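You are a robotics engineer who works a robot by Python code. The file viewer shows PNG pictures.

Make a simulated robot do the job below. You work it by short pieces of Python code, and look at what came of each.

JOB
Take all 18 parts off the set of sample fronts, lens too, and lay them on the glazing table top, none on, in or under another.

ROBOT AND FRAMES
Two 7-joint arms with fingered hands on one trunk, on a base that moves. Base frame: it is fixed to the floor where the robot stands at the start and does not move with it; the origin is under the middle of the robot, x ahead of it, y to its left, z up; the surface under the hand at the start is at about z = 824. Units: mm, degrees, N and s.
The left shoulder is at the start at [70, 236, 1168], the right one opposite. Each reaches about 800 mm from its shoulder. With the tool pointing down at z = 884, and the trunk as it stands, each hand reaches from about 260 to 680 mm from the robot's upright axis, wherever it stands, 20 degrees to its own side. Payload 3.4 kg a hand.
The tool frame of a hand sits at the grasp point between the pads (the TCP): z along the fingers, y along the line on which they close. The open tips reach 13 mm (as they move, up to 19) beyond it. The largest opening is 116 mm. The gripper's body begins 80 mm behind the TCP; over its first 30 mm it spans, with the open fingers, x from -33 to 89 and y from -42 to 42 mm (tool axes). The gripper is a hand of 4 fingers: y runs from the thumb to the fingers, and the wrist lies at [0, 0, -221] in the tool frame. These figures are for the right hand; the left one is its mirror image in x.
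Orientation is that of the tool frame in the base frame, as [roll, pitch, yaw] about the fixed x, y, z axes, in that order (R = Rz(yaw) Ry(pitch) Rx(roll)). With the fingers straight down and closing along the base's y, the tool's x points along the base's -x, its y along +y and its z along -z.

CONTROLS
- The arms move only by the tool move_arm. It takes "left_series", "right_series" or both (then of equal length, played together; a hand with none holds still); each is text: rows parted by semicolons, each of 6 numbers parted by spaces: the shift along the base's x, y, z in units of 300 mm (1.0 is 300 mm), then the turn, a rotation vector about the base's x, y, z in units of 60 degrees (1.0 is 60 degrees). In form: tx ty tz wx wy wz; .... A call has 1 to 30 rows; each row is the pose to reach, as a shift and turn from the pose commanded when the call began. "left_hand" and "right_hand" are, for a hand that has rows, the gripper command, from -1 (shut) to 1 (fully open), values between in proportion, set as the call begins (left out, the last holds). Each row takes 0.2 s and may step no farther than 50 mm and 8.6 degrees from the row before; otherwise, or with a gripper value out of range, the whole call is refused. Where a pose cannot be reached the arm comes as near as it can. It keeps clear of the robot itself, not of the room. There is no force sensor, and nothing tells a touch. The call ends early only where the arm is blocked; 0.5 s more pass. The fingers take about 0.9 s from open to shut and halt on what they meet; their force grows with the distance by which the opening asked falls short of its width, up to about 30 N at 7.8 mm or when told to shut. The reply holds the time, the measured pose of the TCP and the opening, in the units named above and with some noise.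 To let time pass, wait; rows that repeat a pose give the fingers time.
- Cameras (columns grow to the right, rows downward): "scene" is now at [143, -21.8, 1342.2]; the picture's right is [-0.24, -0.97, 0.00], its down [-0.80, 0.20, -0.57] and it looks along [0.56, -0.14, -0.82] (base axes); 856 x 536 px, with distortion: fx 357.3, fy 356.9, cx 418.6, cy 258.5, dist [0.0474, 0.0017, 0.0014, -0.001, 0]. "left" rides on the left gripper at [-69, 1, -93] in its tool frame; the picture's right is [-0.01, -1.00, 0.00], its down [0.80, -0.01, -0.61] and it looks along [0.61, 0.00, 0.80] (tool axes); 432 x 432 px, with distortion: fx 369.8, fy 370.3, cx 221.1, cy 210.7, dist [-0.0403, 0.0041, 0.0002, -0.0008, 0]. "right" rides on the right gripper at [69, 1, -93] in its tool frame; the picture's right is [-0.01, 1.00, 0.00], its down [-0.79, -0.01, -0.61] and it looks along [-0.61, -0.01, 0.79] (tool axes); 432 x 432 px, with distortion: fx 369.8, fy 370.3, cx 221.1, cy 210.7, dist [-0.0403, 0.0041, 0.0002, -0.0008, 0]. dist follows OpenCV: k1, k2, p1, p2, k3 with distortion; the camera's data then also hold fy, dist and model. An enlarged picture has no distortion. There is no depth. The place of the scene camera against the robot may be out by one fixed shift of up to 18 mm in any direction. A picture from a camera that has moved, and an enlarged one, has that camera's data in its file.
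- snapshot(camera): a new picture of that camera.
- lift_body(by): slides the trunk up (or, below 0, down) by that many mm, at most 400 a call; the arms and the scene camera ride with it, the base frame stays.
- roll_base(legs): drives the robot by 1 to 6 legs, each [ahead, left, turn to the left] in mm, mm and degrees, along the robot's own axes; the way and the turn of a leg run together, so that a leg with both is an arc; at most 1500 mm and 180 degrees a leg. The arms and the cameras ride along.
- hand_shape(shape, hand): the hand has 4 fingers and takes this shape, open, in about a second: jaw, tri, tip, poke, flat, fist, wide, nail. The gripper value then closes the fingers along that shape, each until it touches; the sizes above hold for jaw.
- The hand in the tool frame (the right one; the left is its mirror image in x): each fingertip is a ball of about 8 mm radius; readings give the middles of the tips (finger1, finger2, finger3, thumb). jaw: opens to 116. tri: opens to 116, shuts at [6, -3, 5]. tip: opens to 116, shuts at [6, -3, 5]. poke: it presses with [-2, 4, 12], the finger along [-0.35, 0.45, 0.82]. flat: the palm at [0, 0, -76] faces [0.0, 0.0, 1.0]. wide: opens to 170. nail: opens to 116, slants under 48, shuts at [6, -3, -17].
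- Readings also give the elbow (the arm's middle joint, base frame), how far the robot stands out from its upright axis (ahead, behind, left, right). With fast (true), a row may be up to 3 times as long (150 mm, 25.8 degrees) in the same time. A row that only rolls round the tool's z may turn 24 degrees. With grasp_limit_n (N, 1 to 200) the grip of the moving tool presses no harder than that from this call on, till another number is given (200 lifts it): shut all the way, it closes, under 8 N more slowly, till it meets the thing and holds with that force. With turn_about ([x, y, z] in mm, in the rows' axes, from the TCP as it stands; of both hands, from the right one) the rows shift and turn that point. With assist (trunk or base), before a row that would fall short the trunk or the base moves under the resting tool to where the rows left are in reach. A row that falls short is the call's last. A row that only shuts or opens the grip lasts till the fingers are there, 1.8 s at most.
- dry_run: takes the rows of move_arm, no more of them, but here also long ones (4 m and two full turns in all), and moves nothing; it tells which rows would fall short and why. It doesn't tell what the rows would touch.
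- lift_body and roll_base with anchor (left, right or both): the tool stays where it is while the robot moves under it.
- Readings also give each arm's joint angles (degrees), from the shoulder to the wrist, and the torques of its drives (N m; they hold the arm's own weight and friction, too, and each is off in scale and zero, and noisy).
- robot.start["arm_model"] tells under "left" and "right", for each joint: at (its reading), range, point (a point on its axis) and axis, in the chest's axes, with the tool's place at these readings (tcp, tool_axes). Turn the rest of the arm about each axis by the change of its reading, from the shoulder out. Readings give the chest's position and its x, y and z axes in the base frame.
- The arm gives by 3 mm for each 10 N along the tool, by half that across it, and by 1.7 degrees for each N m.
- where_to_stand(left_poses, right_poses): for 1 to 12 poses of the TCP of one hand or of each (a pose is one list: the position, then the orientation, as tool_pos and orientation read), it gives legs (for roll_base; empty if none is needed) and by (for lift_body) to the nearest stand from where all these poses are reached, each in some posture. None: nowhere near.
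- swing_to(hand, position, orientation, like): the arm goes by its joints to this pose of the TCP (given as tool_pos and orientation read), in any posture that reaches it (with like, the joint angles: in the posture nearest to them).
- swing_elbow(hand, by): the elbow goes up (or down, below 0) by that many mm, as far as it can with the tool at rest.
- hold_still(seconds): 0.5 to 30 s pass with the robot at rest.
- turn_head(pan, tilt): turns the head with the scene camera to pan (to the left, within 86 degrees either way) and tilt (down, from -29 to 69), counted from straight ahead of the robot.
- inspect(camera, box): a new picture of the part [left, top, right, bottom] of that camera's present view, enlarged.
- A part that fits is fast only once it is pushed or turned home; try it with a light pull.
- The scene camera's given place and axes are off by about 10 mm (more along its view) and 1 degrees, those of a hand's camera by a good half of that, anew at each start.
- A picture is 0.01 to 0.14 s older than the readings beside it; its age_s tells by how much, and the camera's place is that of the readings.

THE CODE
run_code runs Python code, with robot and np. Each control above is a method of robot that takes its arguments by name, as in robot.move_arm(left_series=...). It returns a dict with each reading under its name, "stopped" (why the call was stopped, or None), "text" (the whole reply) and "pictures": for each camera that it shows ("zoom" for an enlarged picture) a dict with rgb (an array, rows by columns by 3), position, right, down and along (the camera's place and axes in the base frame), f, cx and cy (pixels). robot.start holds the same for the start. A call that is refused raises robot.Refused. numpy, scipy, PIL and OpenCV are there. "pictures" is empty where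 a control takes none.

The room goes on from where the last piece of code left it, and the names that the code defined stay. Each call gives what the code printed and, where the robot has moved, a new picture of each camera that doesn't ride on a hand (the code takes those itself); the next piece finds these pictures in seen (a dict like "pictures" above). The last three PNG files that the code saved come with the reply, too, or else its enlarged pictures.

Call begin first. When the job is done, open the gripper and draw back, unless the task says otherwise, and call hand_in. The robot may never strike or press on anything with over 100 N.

Request:
begin()

```text
The code runs in /workdir/runs/start0.
time_s: 0.0
left_tool_pos: [511.7, 241.7, 1115.7]
left_orientation: [-179.9, -0.1, -179.8]
left_grip_width: 115.9
left_shape: jaw
left_fingertips: [[-19.4, 65.4, 5.6], [19.1, 65.6, 4.5], [19.4, -65.9, 5.0], [-19.8, -66.7, 5.0]]
left_joint angles: [106.9, 44.5, -83.7, 83.4, -79.6, 109.1, -48.6]
left_joint torques: [10.01, -1.7, 6.8, -1.2, 0.0, -0.02, 0.16]
left_elbow: [274.7, 408.6, 1234.4]
right_tool_pos: [528.6, -211.6, 1053.2]
right_orientation: [180.0, 0.0, 180.0]
right_grip_width: 116.0
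right_shape: jaw
right_fingertips: [[18.7, 65.9, 5.5], [-18.9, 65.9, 4.2], [-18.6, -66.0, 5.0], [19.3, -66.1, 4.6]]
right_joint angles: [100.3, 41.3, -85.5, 83.9, -83.4, 101.9, 133.6]
right_joint torques: [12.43, -0.74, 5.2, -0.83, 0.12, 0.24, -0.12]
right_elbow: [287.5, -396.1, 1211.6]
trunk travel left (down, up): [-675.0, 265.0]
robot x, y, heading: [3.7, 3.5, -0.0]
stands out: [607.0, 263.0, 475.0, 462.0]
chest position: [2.7, 0.8, 1167.6]
chest axes: [[1.0, 0.0, -0.0032], [0.0, 1.0, -0.0001], [0.0032, 0.0001, 1.0]]
head pan, tilt: [-13.8, 54.8]
at 0 s; pictures: scene
```

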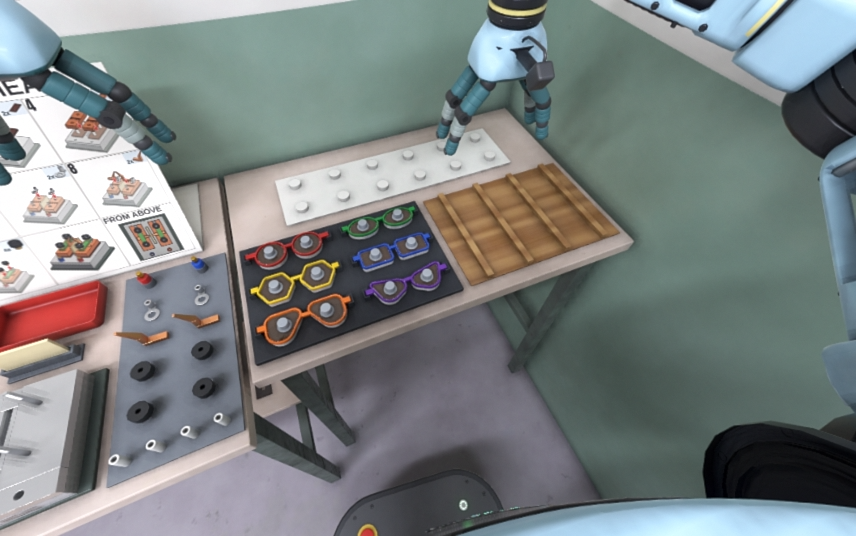

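```python
print(robot.start.keys())
print(robot.start['text'][:3000])
r=robot.inspect(camera='scene',box=[230,190,470,370])
print(r.keys()); print({k:v for k,v in r['pictures']['zoom'].items() if k!='rgb'}, r['pictures']['zoom']['rgb'].shape)
r=robot.inspect(camera='scene',box=[220,100,640,380])
print(robot.start['arm_model'])
```

```text
dict_keys(['stopped', 'text', 'time_s', 'left_tool_pos', 'left_orientation', 'left_grip_width', 'left_shape', 'left_fingertips', 'left_joint angles', 'left_joint torques', 'left_elbow', 'right_tool_pos', 'right_orientation', 'right_grip_width', 'right_shape', 'right_fingertips', 'right_joint angles', 'right_joint torques', 'right_elbow', 'trunk travel left (down, up)', 'robot x, y, heading', 'stands out', 'chest position', 'chest axes', 'head pan, tilt', 'pictures', 'arm_model'])
time_s: 0.0
left_tool_pos: [511.7, 241.7, 1115.7]
left_orientation: [-179.9, -0.1, -179.8]
left_grip_width: 115.9
left_shape: jaw
left_fingertips: [[-19.4, 65.4, 5.6], [19.1, 65.6, 4.5], [19.4, -65.9, 5.0], [-19.8, -66.7, 5.0]]
left_joint angles: [106.9, 44.5, -83.7, 83.4, -79.6, 109.1, -48.6]
left_joint torques: [10.01, -1.7, 6.8, -1.2, 0.0, -0.02, 0.16]
left_elbow: [274.7, 408.6, 1234.4]
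right_tool_pos: [528.6, -211.6, 1053.2]
right_orientation: [180.0, 0.0, 180.0]
right_grip_width: 116.0
right_shape: jaw
right_fingertips: [[18.7, 65.9, 5.5], [-18.9, 65.9, 4.2], [-18.6, -66.0, 5.0], [19.3, -66.1, 4.6]]
right_joint angles: [100.3, 41.3, -85.5, 83.9, -83.4, 101.9, 133.6]
right_joint torques: [12.43, -0.74, 5.2, -0.83, 0.12, 0.24, -0.12]
right_elbow: [287.5, -396.1, 1211.6]
trunk travel left (down, up): [-675.0, 265.0]
robot x, y, heading: [3.7, 3.5, -0.0]
stands out: [607.0, 263.0, 475.0, 462.0]
chest position: [2.7, 0.8, 1167.6]
chest axes: [[1.0, 0.0, -0.0032], [0.0, 1.0, -0.0001], [0.0032, 0.0001, 1.0]]
head pan, tilt: [-13.8, 54.8]
dict_keys(['stopped', 'text', '2.99 times; it has an f, cx and cy of its own', 'pictures'])
{'position': array([ 143. ,  -21.8, 1342.2]), 'right': array([-2.389e-01, -9.710e-01,  8.000e-04]), 'down': array([-0.7954,  0.1952, -0.5738]), 'along': array([ 0.557 , -0.1378, -0.819 ]), 'f': 1068.8, 'cx': 629.0, 'cy': 204.8, 'age_s': 0.043} (537, 856, 3)
{'left': {'at': [106.88, 44.53, -83.68, 83.41, -79.64, 109.12, -48.61], 'range': [[-66.0, 170.0], [-23.0, 147.0], [-147.0, 147.0], [2.0, 144.0], [-164.0, 164.0], [-115.0, 115.0], [-172.0, 172.0]], 'point': [[66.2, 169.1, 0.3], [66.2, 236.0, 0.3], [122.2, 293.5, 17.5], [270.8, 407.5, 66.4], [356.9, 369.3, 103.6], [503.0, 240.6, 172.0], [503.3, 240.6, 117.0]], 'axis': [[0.0, -1.0, -0.0001], [-0.2934, -0.0001, 0.956], [-0.6815, -0.7013, -0.2092], [0.3654, -0.0783, -0.9276], [-0.7081, 0.6234, -0.3316], [0.66, 0.7512, 0.0027], [-0.005, 0.0007, 1.0]], 'slides': [False, False, False, False, False, False, False], 'tcp': [504.1, 240.4, -49.4], 'tool_axes': [[-1.0, -0.0015, -0.005], [-0.0015, 1.0, -0.0007], [0.005, -0.0007, -1.0]]}, 'right': {'at': [100.33, 41.26, -85.54, 83.87, -83.44, 101.89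, 133.59], 'range': [[-66.0, 170.0], [-23.0, 147.0], [-147.0, 147.0], [2.0, 144.0], [-164.0, 164.0], [-115.0, 115.0], [-172.0, 172.0]], 'point': [[66.2, -169.3, 0.3], [66.2, -236.2, 0.3], [126.9, -290.3, 11.5], [286.5, -395.1, 43.4], [374.4, -350.6, 67.1], [520.4, -211.4, 110.5], [520.7, -211.4, 55.5]], 'axis': [[0.0, -1.0, -0.0001], [0.1825, 0.0001, -0.9832], [0.7391, -0.6595, 0.1371], [-0.2324, -0.0585, 0.9709], [0.7076, 0.6747, 0.21], [-0.6895, 0.7242, -0.0036], [0.0054, 0.0002, -1.0]], 'slides': [False, False, False, False, False, False, False], 'tcp': [521.6, -211.3, -110.9], 'tool_axes': [[-1.0, -0.0001, -0.0054], [-0.0001, 1.0, 0.0002], [0.0054, 0.0002, -1.0]]}}
at 0 s; pictures: 002_zoom.png, 003_zoom.png
```

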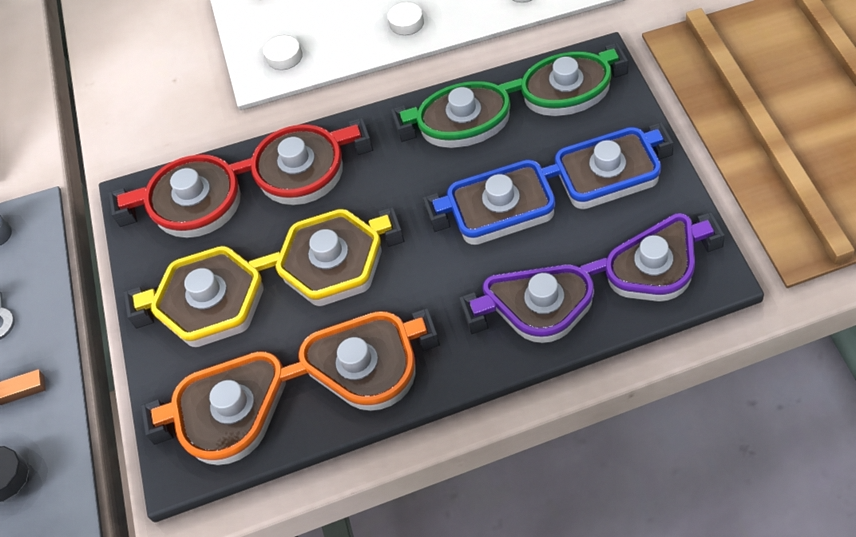

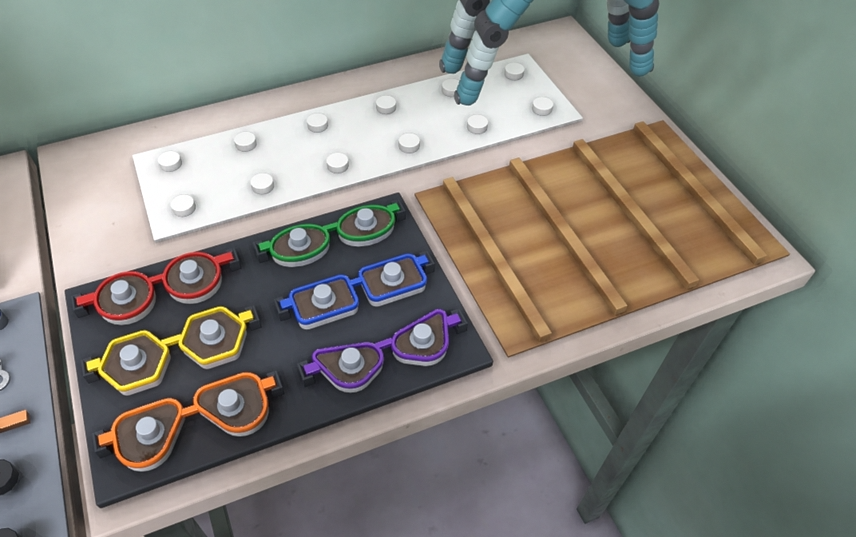

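```python
import cv2
from PIL import Image
from scipy.spatial.transform import Rotation as Rot
np.set_printoptions(precision=1,suppress=True,linewidth=160)
S=robot.start['pictures']['scene']
print({k:v for k,v in S.items() if k!='rgb'})
def Kd(P):
    K=np.array([[P['f'],0,P['cx']],[0,P.get('fy',P['f']),P['cy']],[0,0,1.]])
    d=np.array(P.get('dist',[0,0,0,0,0]),float)
    return K,d
def Rc(P): return np.array([P['right'],P['down'],P['along']],float).T
def ray(P,u,v):
    K,d=Kd(P)
    x=cv2.undistortPoints(np.array([[[u,v]]],float),K,d)[0,0]
    return Rc(P)@np.array([x[0],x[1],1.])
def onz(P,u,v,z):
    r=ray(P,u,v); p=np.array(P['position'],float)
    return p+r*(z-p[2])/r[2]
def proj(P,X):
    K,d=Kd(P); X=np.atleast_2d(np.array(X,float))
    Xc=(X-np.array(P['position']))@Rc(P)
    return cv2.projectPoints(Xc.reshape(-1,1,3),np.zeros(3),np.zeros(3),K,d)[0][:,0]
def ortho(P,x0,x1,y0,y1,z,s=1.5,grid=50):
    # top view: up=+x, left=+y
    xs=np.arange(x1,x0,-1/s); ys=np.arange(y1,y0,-1/s)
    XX,YY=np.meshgrid(xs,ys,indexing='ij')
    X=np.stack([XX,YY,np.full_like(XX,z)],-1).reshape(-1,3)
    Xc=(X-np.array(P['position']))@Rc(P)
    K,d=Kd(P); a=Xc[:,0]/Xc[:,2]; b=Xc[:,1]/Xc[:,2]; r2=a*a+b*b
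    f=1+d[0]*r2+d[1]*r2*r2
    u=(a*f+2*d[2]*a*b+d[3]*(r2+2*a*a))*K[0,0]+K[0,2]; v=(b*f+d[2]*(r2+2*b*b)+2*d[3]*a*b)*K[1,1]+K[1,2]
    u[(Xc[:,2]<=0)|(r2>4)]=-10
    im=cv2.remap(np.ascontiguousarray(P['rgb']),u.reshape(XX.shape).astype(np.float32),v.reshape(XX.shape).astype(np.float32),cv2.INTER_CUBIC)
    if grid:
        ov=im.copy()
        for x in np.arange(np.ceil(x0/grid)*grid,x1,grid):
            r=int(round((x1-x)*s)); cv2.line(ov,(0,r),(im.shape[1],r),(0,255,255),1)
        for y in np.arange(np.ceil(y0/grid)*grid,y1,grid):
            c=int(round((y1-y)*s)); cv2.line(ov,(c,0),(c,im.shape[0]),(0,255,255),1)
        im=cv2.addWeighted(ov,0.35,im,0.65,0)
        for x in np.arange(np.ceil(x0/grid)*grid,x1,grid):
            r=int(round((x1-x)*s)); cv2.putText(im,str(int(x)),(2,r-2),0,0.4,(255,0,0),1)
        for y in np.arange(np.ceil(y0/grid)*grid,y1,grid):
            c=int(round((y1-y)*s)); cv2.putText(im,str(int(y)),(c+2,12),0,0.4,(255,0,0),1)
    return im
def save(im,n): Image.fromarray(im).save(n)
save(ortho(S,250,800,-650,250,824,1.4),'top.png')
for n,(u,v) in dict(tl=(224,176),tr=(506,108),br=(634,241),bl=(253,383)).items(): print(n,onz(S,u,v,824))
r=robot.snapshot(camera='right'); R0=r['pictures']['right']; print({k:v for k,v in R0.items() if k!='rgb'})
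save(R0['rgb'],'r.png')
r=robot.snapshot(camera='left'); L0=r['pictures']['left'];save(L0['rgb'],'l.png')
```

```text
{'position': array([ 143. ,  -21.8, 1342.2]), 'right': array([-0.2, -1. ,  0. ]), 'down': array([-0.8,  0.2, -0.6]), 'along': array([ 0.6, -0.1, -0.8]), 'f': 357.3, 'cx': 418.6, 'cy': 258.5, 'fy': 356.9, 'dist': array([ 0.,  0.,  0., -0.,  0.]), 'model': 'radial', 'age_s': 0.043}
tl [794.7 232.2 824. ]
tr [ 887.3 -429.   824. ]
br [ 440.5 -496.4  824. ]
bl [343.7 167.5 824. ]
{'position': array([ 459.1, -210.4, 1147.1]), 'right': array([0., 1., 0.]), 'down': array([ 0.8, -0. ,  0.6]), 'along': array([ 0.6, -0. , -0.8]), 'f': 369.8, 'cx': 221.1, 'cy': 210.7, 'fy': 370.3, 'dist': array([-0.,  0.,  0., -0.,  0.]), 'model': 'radial', 'age_s': 0.039}
at 0 s; pictures: top.png, r.png, l.png
```

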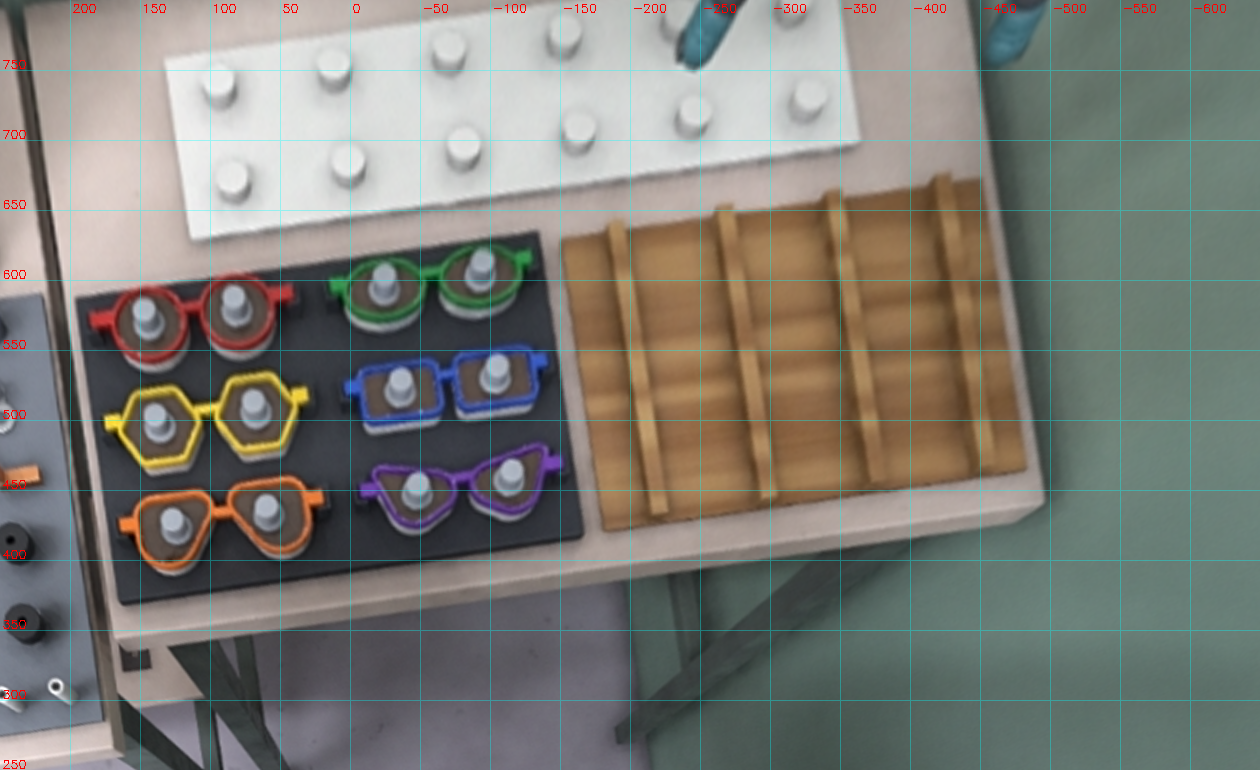

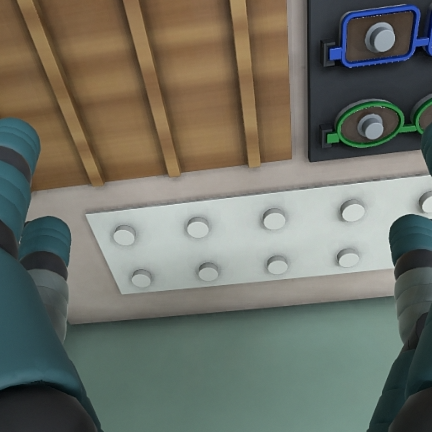

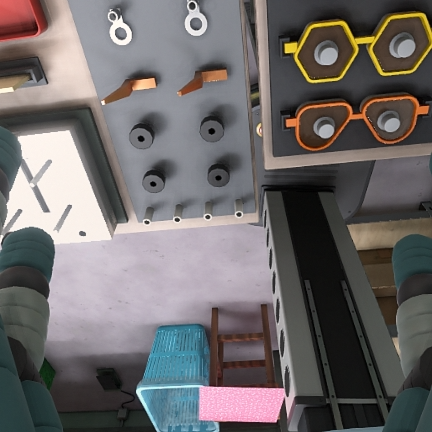

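```python
np.set_printoptions(precision=2,suppress=True,linewidth=160)
r=robot.turn_head(pan=-55,tilt=40); A=r['pictures']['scene']; save(A['rgb'],'a.png')
r=robot.turn_head(pan=0,tilt=69); B=r['pictures']['scene']; save(B['rgb'],'b.png')
r=robot.turn_head(pan=30,tilt=30); C=r['pictures']['scene']; save(C['rgb'],'c.png')
r=robot.turn_head(pan=-10,tilt=48); D=r['pictures']['scene']
print(r['text'])
```

```text
Traceback (most recent call last):
  File "code3", line 3, in <module>
    r=robot.turn_head(pan=-55,tilt=40); A=r['pictures']['scene']; save(A['rgb'],'a.png')
                                          ~~~~~~~~~~~~~^^^^^^^^^
KeyError: 'scene'
at 1 s; pictures: scene
```

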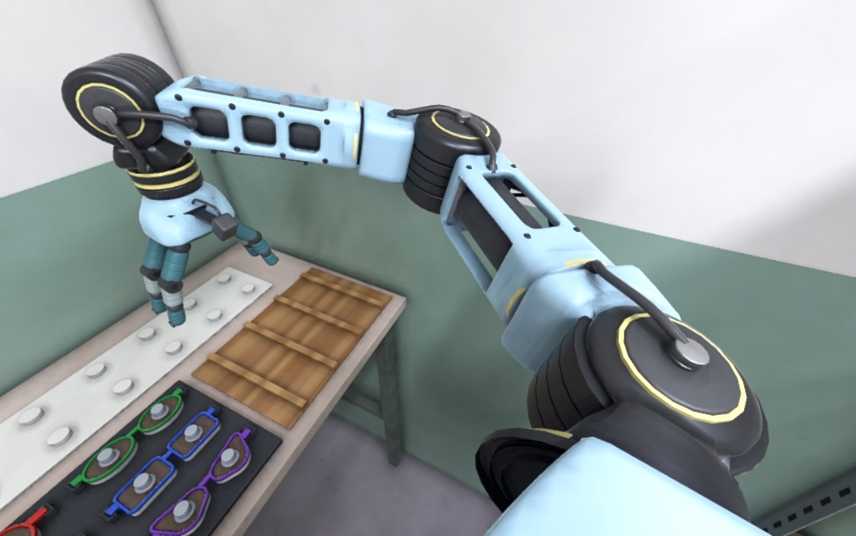

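```python
def snap(c): return robot.snapshot(camera=c)['pictures'][c]
A=snap('scene')
r=robot.turn_head(pan=0,tilt=69); B=snap('scene'); save(B['rgb'],'b.png')
r=robot.turn_head(pan=30,tilt=30); C=snap('scene'); save(C['rgb'],'c.png')
r=robot.turn_head(pan=-10,tilt=48); D=snap('scene')
print(r['text'])
print('wall floor', onz(S,510,360,0), onz(S,598,497,0), onz(A,400,450,0), onz(A,495,510,0))
print('legs', onz(S,513,370,0), onz(S,335,479,0), onz(S,350,443,0))
```

```text
time_s: 6.0
left_tool_pos: [512.2, 241.8, 1115.5]
left_orientation: [-179.9, -0.1, -179.8]
left_grip_width: 115.9
left_shape: jaw
left_fingertips: [[-19.4, 65.4, 5.6], [19.1, 65.6, 4.5], [19.4, -65.9, 5.0], [-19.8, -66.7, 5.0]]
left_joint angles: [106.9, 44.4, -83.7, 83.2, -79.7, 109.1, -48.7]
left_joint torques: [10.02, -1.63, 6.88, -1.09, 0.01, -0.02, 0.16]
left_elbow: [277.7, 406.7, 1233.8]
right_tool_pos: [528.9, -211.5, 1053.0]
right_orientation: [180.0, 0.0, 180.0]
right_grip_width: 116.0
right_shape: jaw
right_fingertips: [[18.7, 65.9, 5.5], [-18.9, 65.9, 4.2], [-18.6, -66.0, 5.0], [19.3, -66.1, 4.6]]
right_joint angles: [100.3, 41.2, -85.6, 83.7, -83.4, 101.9, 133.5]
right_joint torques: [12.87, -0.48, 5.23, -1.04, 0.14, 0.27, -0.14]
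right_elbow: [293.2, -395.0, 1212.4]
trunk travel left (down, up): [-675.0, 265.0]
robot x, y, heading: [3.7, 3.5, -0.0]
stands out: [608.0, 263.0, 475.0, 462.0]
chest position: [2.7, 0.8, 1167.6]
chest axes: [[1.0, 0.0, -0.0032], [0.0, 1.0, -0.0001], [0.0032, 0.0001, 1.0]]
head pan, tilt: [-10.1, 48.1]
wall floor [ 515.05 -472.73    0.  ] [  60.22 -568.42    0.  ] [ 487.74 -510.5     0.  ] [ 131.67 -544.45    0.  ]
legs [ 477.13 -468.96    0.  ] [294.18 210.71   0.  ] [381.8  153.01   0.  ]
at 6 s; pictures: scene, b.png, c.png
```

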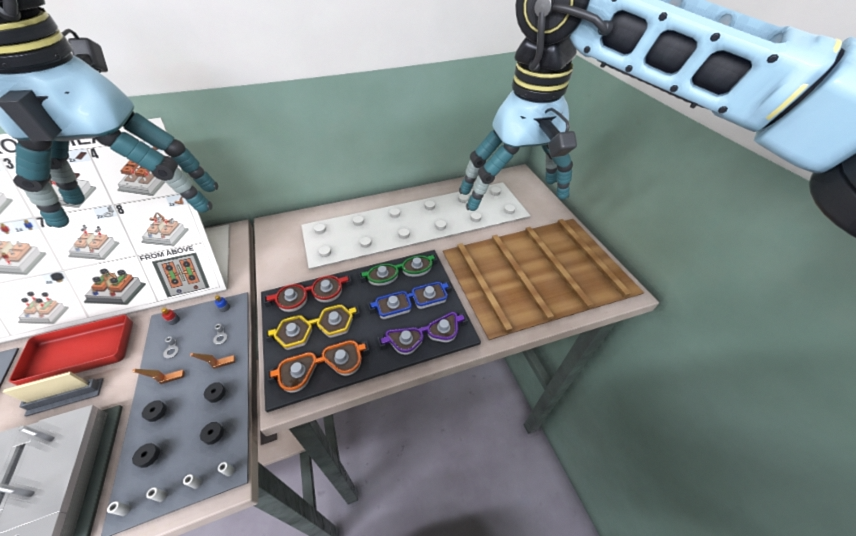

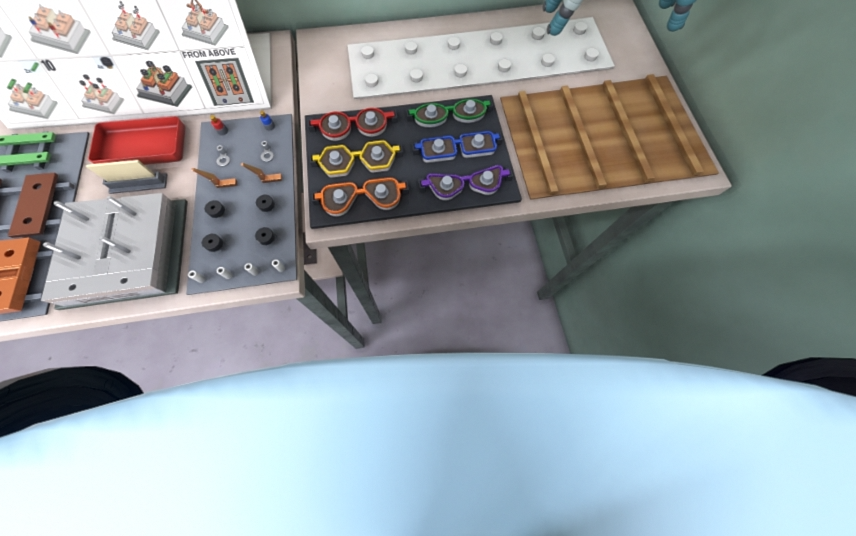

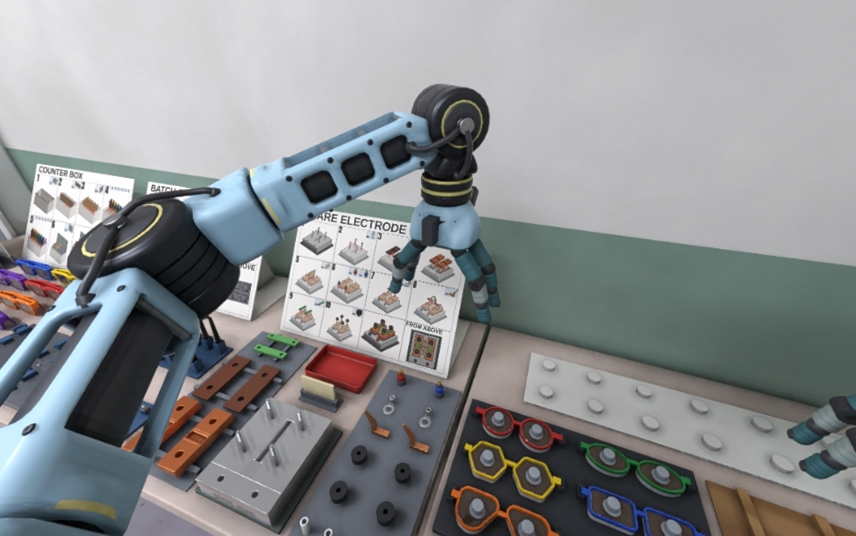

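```python
for z in (150,250,350): print(z,[onz(S,u,v,z) for u,v in [(335,530),(360,497),(450,470),(470,473),(500,505)]])
def st(r,h='right'):
    print(h,'t',r['time_s'],'pos',r[h+'_tool_pos'],'ori',r[h+'_orientation'],'w',r[h+'_grip_width'],'tips',r[h+'_fingertips'],'stop',r['stopped'])
Z='0 0 0 0 0 0'
for sh in ['tri','nail','tip']:
    r=robot.hand_shape(shape=sh,hand='right'); print(sh); st(r)
    for g in (0,-0.4,-0.7,-1):
        r=robot.move_arm(right_series=Z,right_hand=g); print(g,r['right_grip_width'],r['right_fingertips'])
    if sh!='tri':
        r=robot.move_arm(right_series=Z,right_hand=-0.5)
        P=snap('right'); Q=robot.inspect(camera='scene',box=[420,70,620,240])['pictures']['zoom']
        save(np.hstack([P['rgb'],cv2.resize(Q['rgb'],(690,432))]),sh+'.png')
print(r['text'])
```

```text
150 [array([166.98, 194.92, 150.  ]), array([219.44, 122.67, 150.  ]), array([ 219.2 , -133.94,  150.  ]), array([ 199.12, -186.87,  150.  ]), array([ 112.08, -242.11,  150.  ])]
250 [array([164.97, 176.75, 250.  ]), array([213.03, 110.55, 250.  ]), array([ 212.81, -124.53,  250.  ]), array([ 194.41, -173.02,  250.  ]), array([ 114.67, -223.63,  250.  ])]
350 [array([162.96, 158.57, 350.  ]), array([206.62,  98.43, 350.  ]), array([ 206.42, -115.12,  350.  ]), array([ 189.7 , -159.18,  350.  ]), array([ 117.27, -205.15,  350.  ])]
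tri
right t 6.9 pos [528.9, -211.5, 1053.0] ori [180.0, 0.0, 180.0] w 116.0 tips [[18.7, 65.9, 5.5], [-18.9, 65.9, 4.2], [-18.6, -66.0, 5.0], [19.3, -66.1, 4.6]] stop None
0 57.8 [[19.6, 37.2, 4.7], [-18.7, 37.0, 5.0], [-19.3, -37.1, 5.1], [18.8, -36.6, 4.9]]
-0.4 35.9 [[19.7, 24.4, 3.7], [-19.5, 25.7, 4.4], [-19.3, -25.2, 3.4], [19.8, -25.9, 3.9]]
-0.7 16.5 [[19.2, 14.3, 3.5], [-18.5, 14.9, 4.1], [-18.7, -15.1, 4.2], [18.7, -15.7, 3.7]]
-1 0.0 [[18.8, 4.4, 4.0], [-18.9, 5.3, 4.5], [-18.9, -5.4, 4.2], [18.3, -3.7, 3.5]]
nail
right t 13.8 pos [527.0, -211.1, 1053.9] ori [180.0, 0.0, 180.0] w 114.7 tips [[19.5, 57.3, 7.5], [-19.0, 58.4, 7.5], [-18.9, -57.8, 7.8], [18.6, -63.0, 6.2]] stop None
0 58.8 [[19.5, 36.8, -7.6], [-18.6, 36.0, -7.2], [-19.3, -35.7, -6.8], [19.0, -35.8, -6.4]]
-0.4 34.3 [[18.8, 23.9, -16.6], [-18.5, 24.8, -16.7], [-19.0, -24.0, -16.7], [19.6, -24.9, -17.0]]
-0.7 18.0 [[18.8, 15.0, -19.0], [-19.6, 15.9, -18.2], [-18.8, -15.9, -19.2], [18.8, -16.3, -18.5]]
-1 0.2 [[18.8, 4.8, -17.6], [-18.5, 4.8, -19.0], [-18.6, -5.2, -19.2], [18.9, -4.9, -19.1]]
tip
right t 22.0 pos [527.0, -211.1, 1053.9] ori [180.0, 0.0, 180.0] w 114.0 tips [[18.3, 64.2, 4.3], [-18.9, 64.2, 4.3], [-19.4, -63.5, 5.0], [19.4, -65.5, 5.4]] stop None
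0 57.3 [[18.9, 36.5, 4.7], [-19.3, 36.8, 5.0], [-19.3, -37.2, 5.0], [18.3, -36.9, 4.8]]
-0.4 33.7 [[19.1, 24.7, 3.6], [-18.8, 24.2, 3.3], [-19.1, -24.4, 4.2], [18.7, -25.4, 3.9]]
-0.7 15.9 [[18.6, 14.2, 4.4], [-18.4, 13.6, 3.6], [-18.8, -13.7, 3.7], [18.4, -14.7, 4.2]]
-1 0.0 [[18.9, 6.3, 3.8], [-19.2, 5.1, 2.6], [-18.5, -4.9, 3.0], [18.8, -2.0, 3.1]]
time_s: 29.1
left_tool_pos: [512.1, 241.8, 1115.5]
left_orientation: [-179.9, -0.1, -179.8]
left_grip_width: 115.9
left_shape: jaw
left_fingertips: [[-19.4, 65.4, 5.6], [19.1, 65.6, 4.5], [19.4, -65.9, 5.0], [-19.8, -66.7, 5.0]]
left_joint angles: [106.9, 44.4, -83.7, 83.2, -79.7, 109.1, -48.7]
left_joint torques: [10.03, -1.44, 6.86, -1.2, -0.01, -0.02, 0.17]
left_elbow: [277.7, 406.7, 1233.8]
right_tool_pos: [527.0, -211.1, 1053.9]
right_orientation: [180.0, 0.0, 180.0]
right_grip_width: 27.9
right_shape: tip
right_fingertips: [[19.0, 22.3, 4.7], [-18.8, 21.9, 5.6], [-18.8, -21.9, 5.0], [18.6, -21.7, 3.9]]
right_joint angles: [100.4, 41.4, -85.5, 84.1, -83.3, 102.0, 133.7]
right_joint torques: [12.42, -0.77, 4.95, -0.71, 0.13, 0.25, -0.1]
right_elbow: [289.1, -398.1, 1211.7]
right joints allow a turn about the tool's z of: [40.0, -300.0]
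trunk travel left (down, up): [-675.0, 265.0]
robot x, y, heading: [3.7, 3.5, -0.0]
stands out: [608.0, 263.0, 475.0, 463.0]
chest position: [2.7, 0.8, 1167.6]
chest axes: [[1.0, 0.0, -0.0032], [0.0, 1.0, -0.0001], [0.0032, 0.0001, 1.0]]
head pan, tilt: [-10.1, 48.1]
at 29 s; pictures: scene, nail.png, tip.png
```

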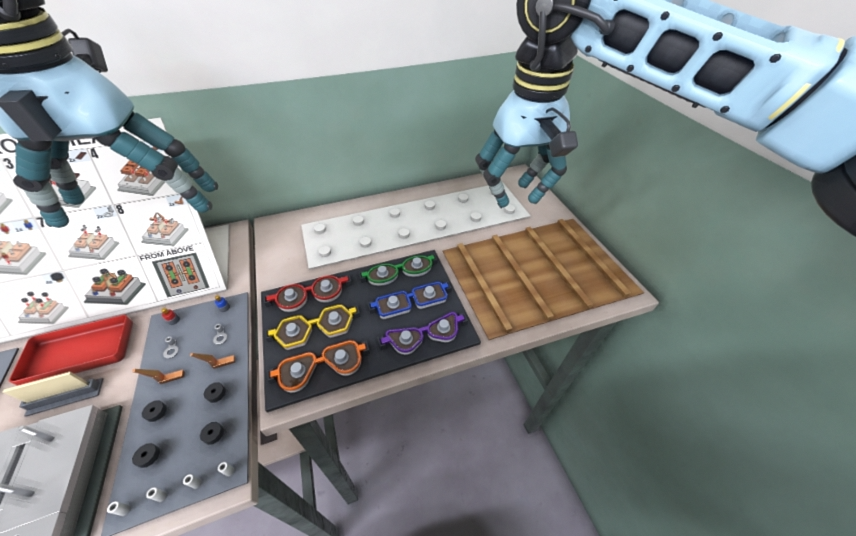

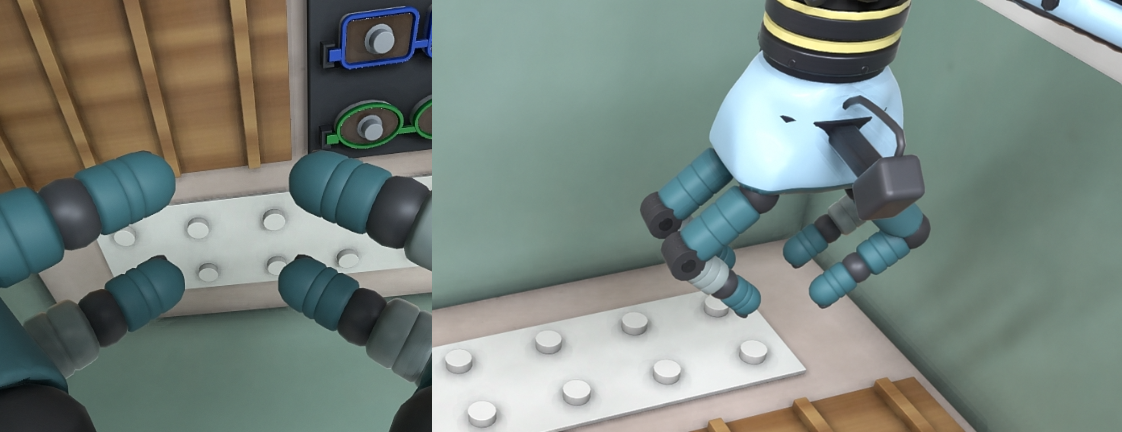

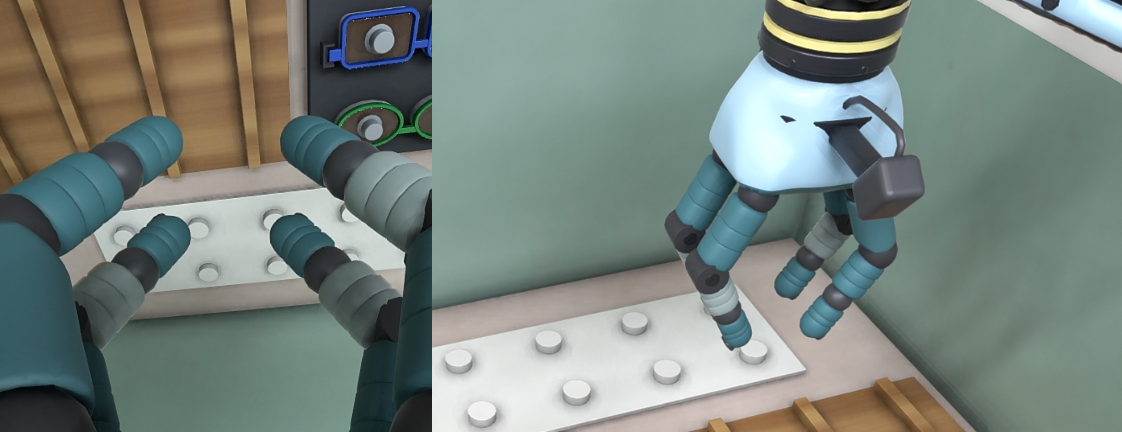

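```python
LAST={'r':r}
def upd(r):
    if 'right_tool_pos' in r: LAST['r']=r
    return r
def pose(h='right',r=None):
    r=r or LAST['r']
    return np.array(r[h+'_tool_pos'],float),Rot.from_euler('xyz',r[h+'_orientation'],degrees=True)
def rows_for(p0,R0,wps,step=40,astep=7.5):
    rows=[];pp,Rp=p0,R0
    for w in wps:
        p,R=np.array(w[0],float),(w[1] if w[1] is not None else Rp)
        s=w[2] if len(w)>2 else step
        dv=(R*Rp.inv()).as_rotvec()
        n=max(1,int(np.ceil(np.linalg.norm(p-pp)/s)),int(np.ceil(np.degrees(np.linalg.norm(dv))/astep)))
        for i in range(1,n+1):
            rows.append((pp+(p-pp)*i/n,Rot.from_rotvec(dv*i/n)*Rp))
        pp,Rp=p,R
    return rows
def ser(rows,p0,R0):
    return '; '.join(' '.join('%.5f'%v for v in list((p-p0)/300)+list(np.degrees((R*R0.inv()).as_rotvec())/60)) for p,R in rows)
def go(wps,h='right',grip=None,step=40,**kw):
    p0,R0=pose(h); rows=rows_for(p0,R0,wps,step)
    while rows:
        ch,rows=rows[:30],rows[30:]
        a={h+'_series':ser(ch,p0,R0)}
        if grip is not None: a[h+'_hand']=grip
        r=upd(robot.move_arm(**a,**kw))
        if r['stopped']: print('STOPPED',r['stopped']); return r
        p0,R0=ch[-1]
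    e=np.linalg.norm(pose(h)[0]-p0)
    if e>3: print('pos err',pose(h)[0]-p0)
    return r
def dry(wps,h='right'):
    p0,R0=pose(h)
    return robot.dry_run(**{h+'_series':ser([(np.array(w[0],float),w[1] if w[1] is not None else R0) for w in wps],p0,R0)})['text']
def grip(w,h='right',n=1,**kw):
    g=-1 if w<=0 else w/58-1
    return upd(robot.move_arm(**{h+'_series':'; '.join([Z]*n),h+'_hand':g},**kw))
r=go([([400,260,1120],None)],h='left'); st(r,'left'); print(r['left_elbow'],r['stands out'])
r=upd(robot.roll_base(legs=[[0,0,8.2]])); print(r['text'])
```

```text
pos err [-3.9 -1.   0.2]
left t 31.0 pos [396.1, 259.0, 1120.2] ori [-179.9, -0.1, -179.8] w 115.9 tips [[-19.4, 65.4, 5.6], [19.1, 65.6, 4.5], [19.4, -65.9, 5.0], [-19.8, -66.7, 5.0]] stop None
[207.8, 467.9, 1227.6] [578.0, 263.0, 536.0, 462.0]
time_s: 32.2
left_tool_pos: [356.8, 311.2, 1121.0]
left_orientation: [179.9, -0.1, -171.8]
left_grip_width: 115.9
left_shape: jaw
left_fingertips: [[-19.4, 65.4, 5.6], [19.1, 65.6, 4.5], [19.4, -65.9, 5.0], [-19.8, -66.7, 5.0]]
left_joint angles: [110.9, 63.4, -81.6, 112.6, -69.9, 110.8, -36.2]
left_joint torques: [7.52, -3.07, 6.65, -2.17, -0.01, 0.08, 0.17]
left_elbow: [139.5, 493.2, 1227.8]
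right_tool_pos: [552.9, -135.5, 1053.2]
right_orientation: [180.0, -0.1, -171.9]
right_grip_width: 28.1
right_shape: tip
right_fingertips: [[18.6, 24.0, 5.0], [-18.8, 21.9, 5.6], [-18.8, -21.9, 5.0], [18.6, -21.7, 3.9]]
right_joint angles: [100.3, 41.3, -85.5, 84.0, -83.4, 101.9, 133.7]
right_joint torques: [12.23, -0.53, 5.51, -0.54, 0.1, 0.25, -0.09]
right_elbow: [343.6, -350.4, 1208.0]
trunk travel left (down, up): [-676.0, 264.0]
robot x, y, heading: [-2.6, 2.6, 8.4]
stands out: [578.0, 263.0, 534.0, 463.0]
chest position: [3.3, -0.3, 1169.0]
chest axes: [[0.9899, 0.1417, -0.0029], [-0.1417, 0.9899, 0.0008], [0.003, -0.0003, 1.0]]
head pan, tilt: [-10.1, 48.1]
at 32 s; pictures: scene
```

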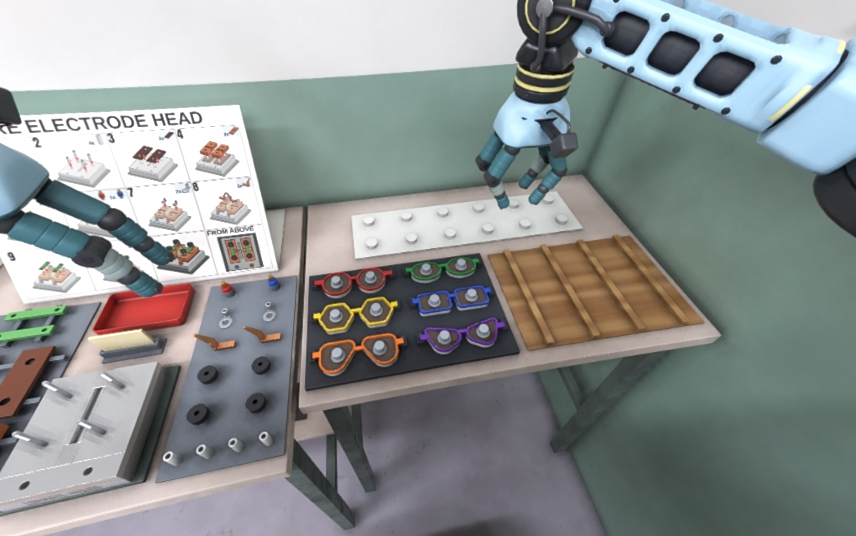

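```python
TH=8.2
RT=Rot.from_euler('z',TH,degrees=True)
def T2B(p): return RT.apply(np.array(p,float))
def B2T(p): return RT.inv().apply(np.array(p,float))
r=upd(robot.turn_head(pan=-12,tilt=56)); P=snap('scene'); save(P['rgb'],'a.png')
L=snap('left'); save(cv2.resize(L['rgb'],None,fx=2,fy=2),'l.png')
print(B2T(P['position']))
```

```text
[ 141.51  -18.47 1341.3 ]
at 33 s; pictures: scene, a.png, l.png
```

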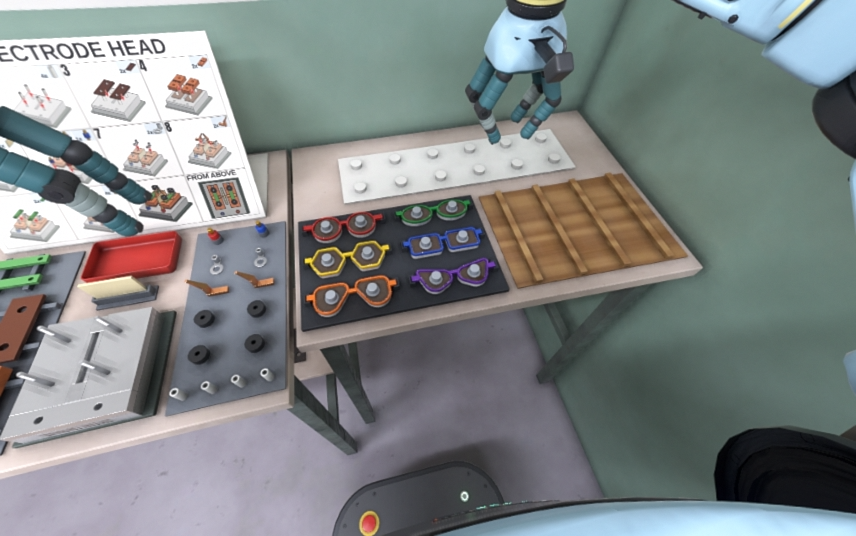

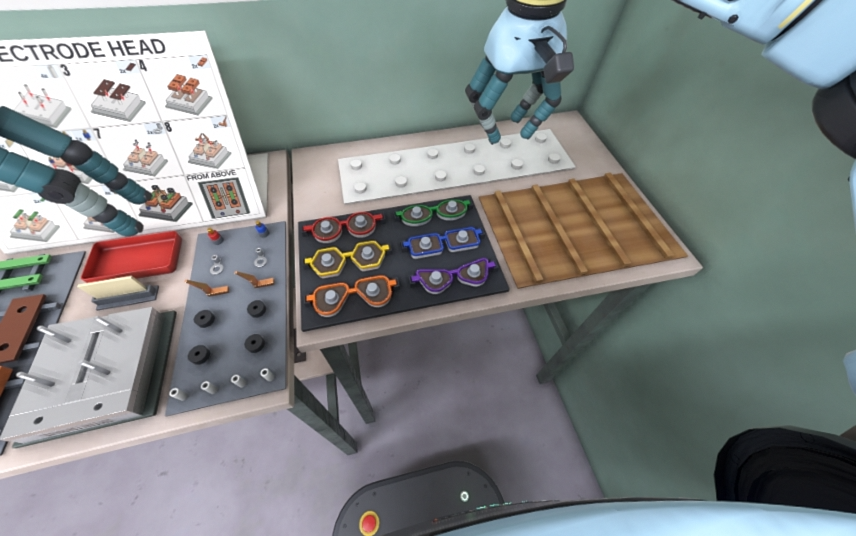

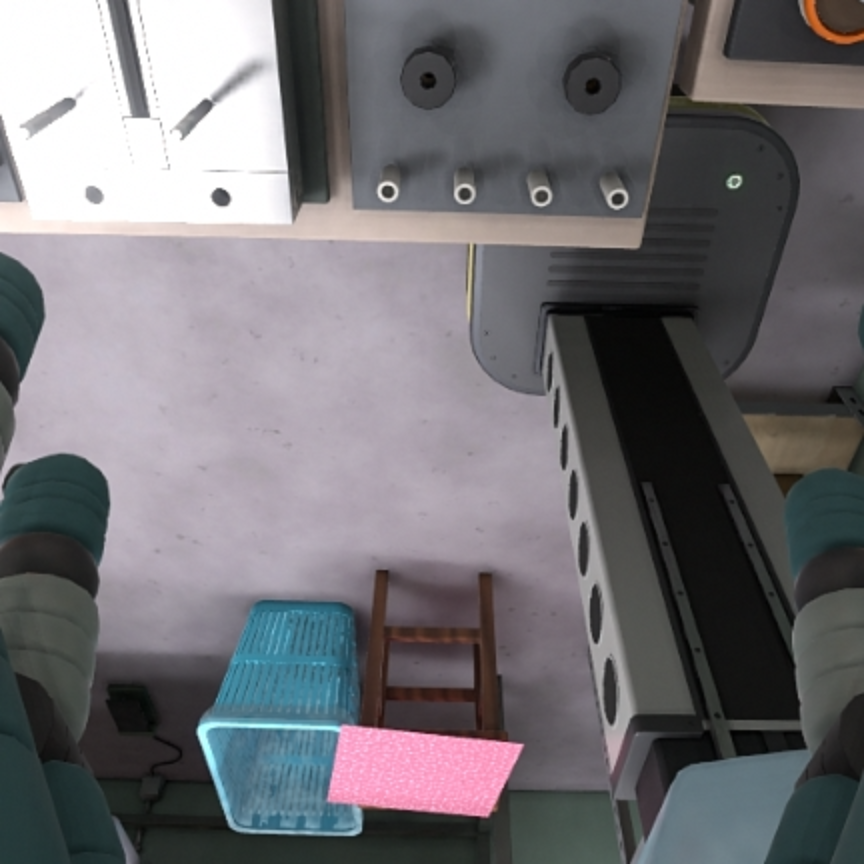

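```python
def tri(obs):
    A=np.zeros((3,3));b=np.zeros(3)
    for P,u,v in obs:
        d=ray(P,u,v); d/=np.linalg.norm(d); M=np.eye(3)-np.outer(d,d); A+=M; b+=M@np.array(P['position'])
    X=np.linalg.solve(A,b)
    return X,[proj(P,X)[0]-[u,v] for P,u,v in obs]
X,e=tri([(P,464,496),(L,735/2,181/2)]); print(B2T(X),e)
for u,v in [(333,530),(345,500),(365,485),(450,462),(475,466),(500,495)]: print('base',B2T(onz(P,u,v,X[2])))
for u,v in [(468,280),(800,170),(700,103),(520,393)]: print('baseL',B2T(onz(L,u/2,v/2,X[2])))
for u,v in [(347,454),(357,450),(365,423),(375,420),(540,383),(600,495)]: print('leg',B2T(onz(P,u,v,0)))
for u,v in [(291,150),(578,111),(703,267),(298,347),(289,402)]: print('top',B2T(onz(P,u,v,824)))
```

```text
[ 134.41 -133.96  255.57] [array([ 0.02, -0.04]), array([-0.04,  0.04])]
base [137.87 188.64 255.57]
base [188.75 156.36 255.57]
base [208.29 104.65 255.57]
base [ 210.76 -118.34  255.57]
base [ 189.04 -179.67  255.57]
base [ 118.32 -222.3   255.57]
baseL [-13.88 214.72 255.57]
baseL [ 150.91 -217.04  255.57]
baseL [231.79 -66.36 255.57]
baseL [-210.27  126.07  255.57]
leg [319.56 181.16   0.  ]
leg [323.79 148.2    0.  ]
leg [397.96 113.13   0.  ]
leg [399.92  78.5    0.  ]
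leg [ 398.98 -525.39    0.  ]
leg [  54.68 -569.82    0.  ]
top [816.48 119.96 824.  ]
top [ 816.25 -548.61  824.  ]
top [ 366.76 -553.81  824.  ]
top [364.05 116.58 824.  ]
top [288.61 129.48 824.  ]
at 33 s; pictures: none, as the robot has not moved
```

```python
r=upd(robot.roll_base(legs=[[70,0,0]])); print(r['text'])
def info(r=None,h='right'):
    r=r or LAST['r']; p,R=pose(h,r)
    print(h,'T',B2T(p),'eul',(RT.inv()*R).as_euler('xyz',degrees=True),'w',r[h+'_grip_width'],'elb',B2T(r[h+'_elbow']),'out',r['stands out'],'q',r[h+'_joint angles'],'chest z',r['chest position'][2])
info()
r=upd(robot.swing_elbow(hand='right',by=100)); info(); print(r['stopped'])
```

```text
time_s: 35.1
left_tool_pos: [423.7, 320.7, 1121.3]
left_orientation: [-180.0, 0.0, -171.8]
left_grip_width: 115.9
left_shape: jaw
left_fingertips: [[-19.4, 65.4, 5.6], [19.1, 65.6, 4.5], [19.4, -65.9, 5.0], [-19.8, -66.7, 5.0]]
left_joint angles: [111.0, 63.5, -81.6, 112.7, -69.8, 110.8, -36.2]
left_joint torques: [6.72, -3.56, 6.14, -2.2, -0.13, -0.09, 0.14]
left_elbow: [207.3, 502.1, 1226.9]
right_tool_pos: [619.2, -125.3, 1056.7]
right_orientation: [180.0, 0.0, -171.9]
right_grip_width: 28.1
right_shape: tip
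right_fingertips: [[18.6, 24.0, 5.0], [-18.8, 21.9, 5.6], [-18.8, -21.9, 5.0], [18.6, -21.7, 3.9]]
right_joint angles: [100.3, 41.4, -85.5, 84.2, -83.4, 101.9, 133.7]
right_joint torques: [12.14, -0.94, 4.83, -0.74, 0.05, 0.19, -0.18]
right_elbow: [406.2, -341.0, 1212.5]
trunk travel left (down, up): [-676.0, 264.0]
robot x, y, heading: [64.7, 5.1, 8.1]
stands out: [576.0, 263.0, 536.0, 463.0]
chest position: [71.2, 9.7, 1169.9]
chest axes: [[0.9899, 0.1415, -0.0017], [-0.1415, 0.9899, -0.0002], [0.0017, 0.0005, 1.0]]
head pan, tilt: [-11.9, 55.9]
right T [ 595.   -212.33 1056.7 ] eul [180.    0.  179.9] w 28.1 elb [ 353.41 -395.45 1212.5 ] out [576.0, 263.0, 536.0, 463.0] q [100.3, 41.4, -85.5, 84.2, -83.4, 101.9, 133.7] chest z 1169.9
right T [ 595.72 -212.94 1054.7 ] eul [180.   -0.1 179.9] w 28.1 elb [ 333.16 -367.68 1311.6 ] out [577.0, 263.0, 536.0, 445.0] q [130.8, 33.2, -130.9, 84.0, -54.9, 80.3, 125.4] chest z 1168.7
None
at 37 s; pictures: scene
```

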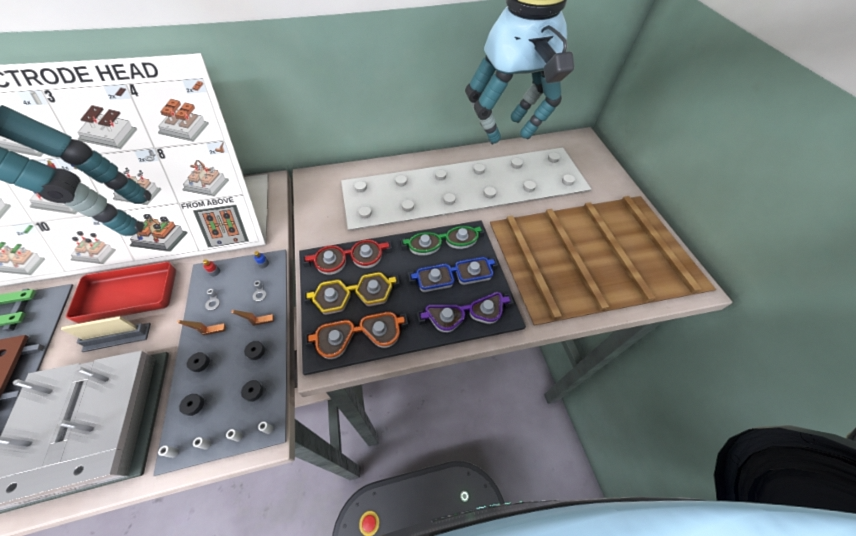

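```python
def RD(yaw=0,lean=0,side=0):
    # tool down, camera on robot side; yaw about z (table frame); lean>0: fingers point forward(+x tool-forward); 
    return RT*Rot.from_euler('z',yaw,degrees=True)*Rot.from_euler('y',-lean,degrees=True)*Rot.from_euler('x',side,degrees=True)*Rot.from_euler('xyz',[180,0,180],degrees=True)
def W(x,y,z,R=None,s=None):
    return (T2B([x,y,z]),R) if s is None else (T2B([x,y,z]),R,s)
V=[]
def look(name=None,c='right',keep=True):
    robot.hold_still(seconds=0.5)
    r=upd(robot.hold_still(seconds=0.5))
    P=snap(c); P['tool']=pose('right' if c!='left' else 'left'); P['tips']=np.array(r['right_fingertips'])
    if keep: V.append(P)
    if name: save(cv2.resize(P['rgb'],None,fx=2,fy=2,interpolation=cv2.INTER_CUBIC),name)
    return P
r=go([W(470,-130,1000,RD()),W(440,-130,930,RD())],grip=1); info()
P=look('a.png')
Q=robot.inspect(camera='right',box=[60,0,370,310])['pictures']['zoom']; save(Q['rgb'],'b.png'); print(Q['rgb'].shape,{k:v for k,v in Q.items() if k!='rgb'})
```

```text
right T [ 440.65 -127.96  930.2 ] eul [-179.9   -0.1  179.9] w 115.6 elb [ 335.79 -383.82 1291.5 ] out [493.0, 263.0, 536.0, 455.0] q [125.9, 36.7, -129.9, 125.2, -74.3, 61.6, 164.5] chest z 1170.5
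(432, 432, 3) {'position': array([ 385.7,  -73.7, 1024.8]), 'right': array([-0.13,  0.99,  0.  ]), 'down': array([0.79, 0.1 , 0.61]), 'along': array([ 0.6 ,  0.08, -0.8 ]), 'f': 504.9, 'cx': 224.2, 'cy': 294.2, 'age_s': 0.051}
at 40 s; pictures: scene, a.png, b.png
```

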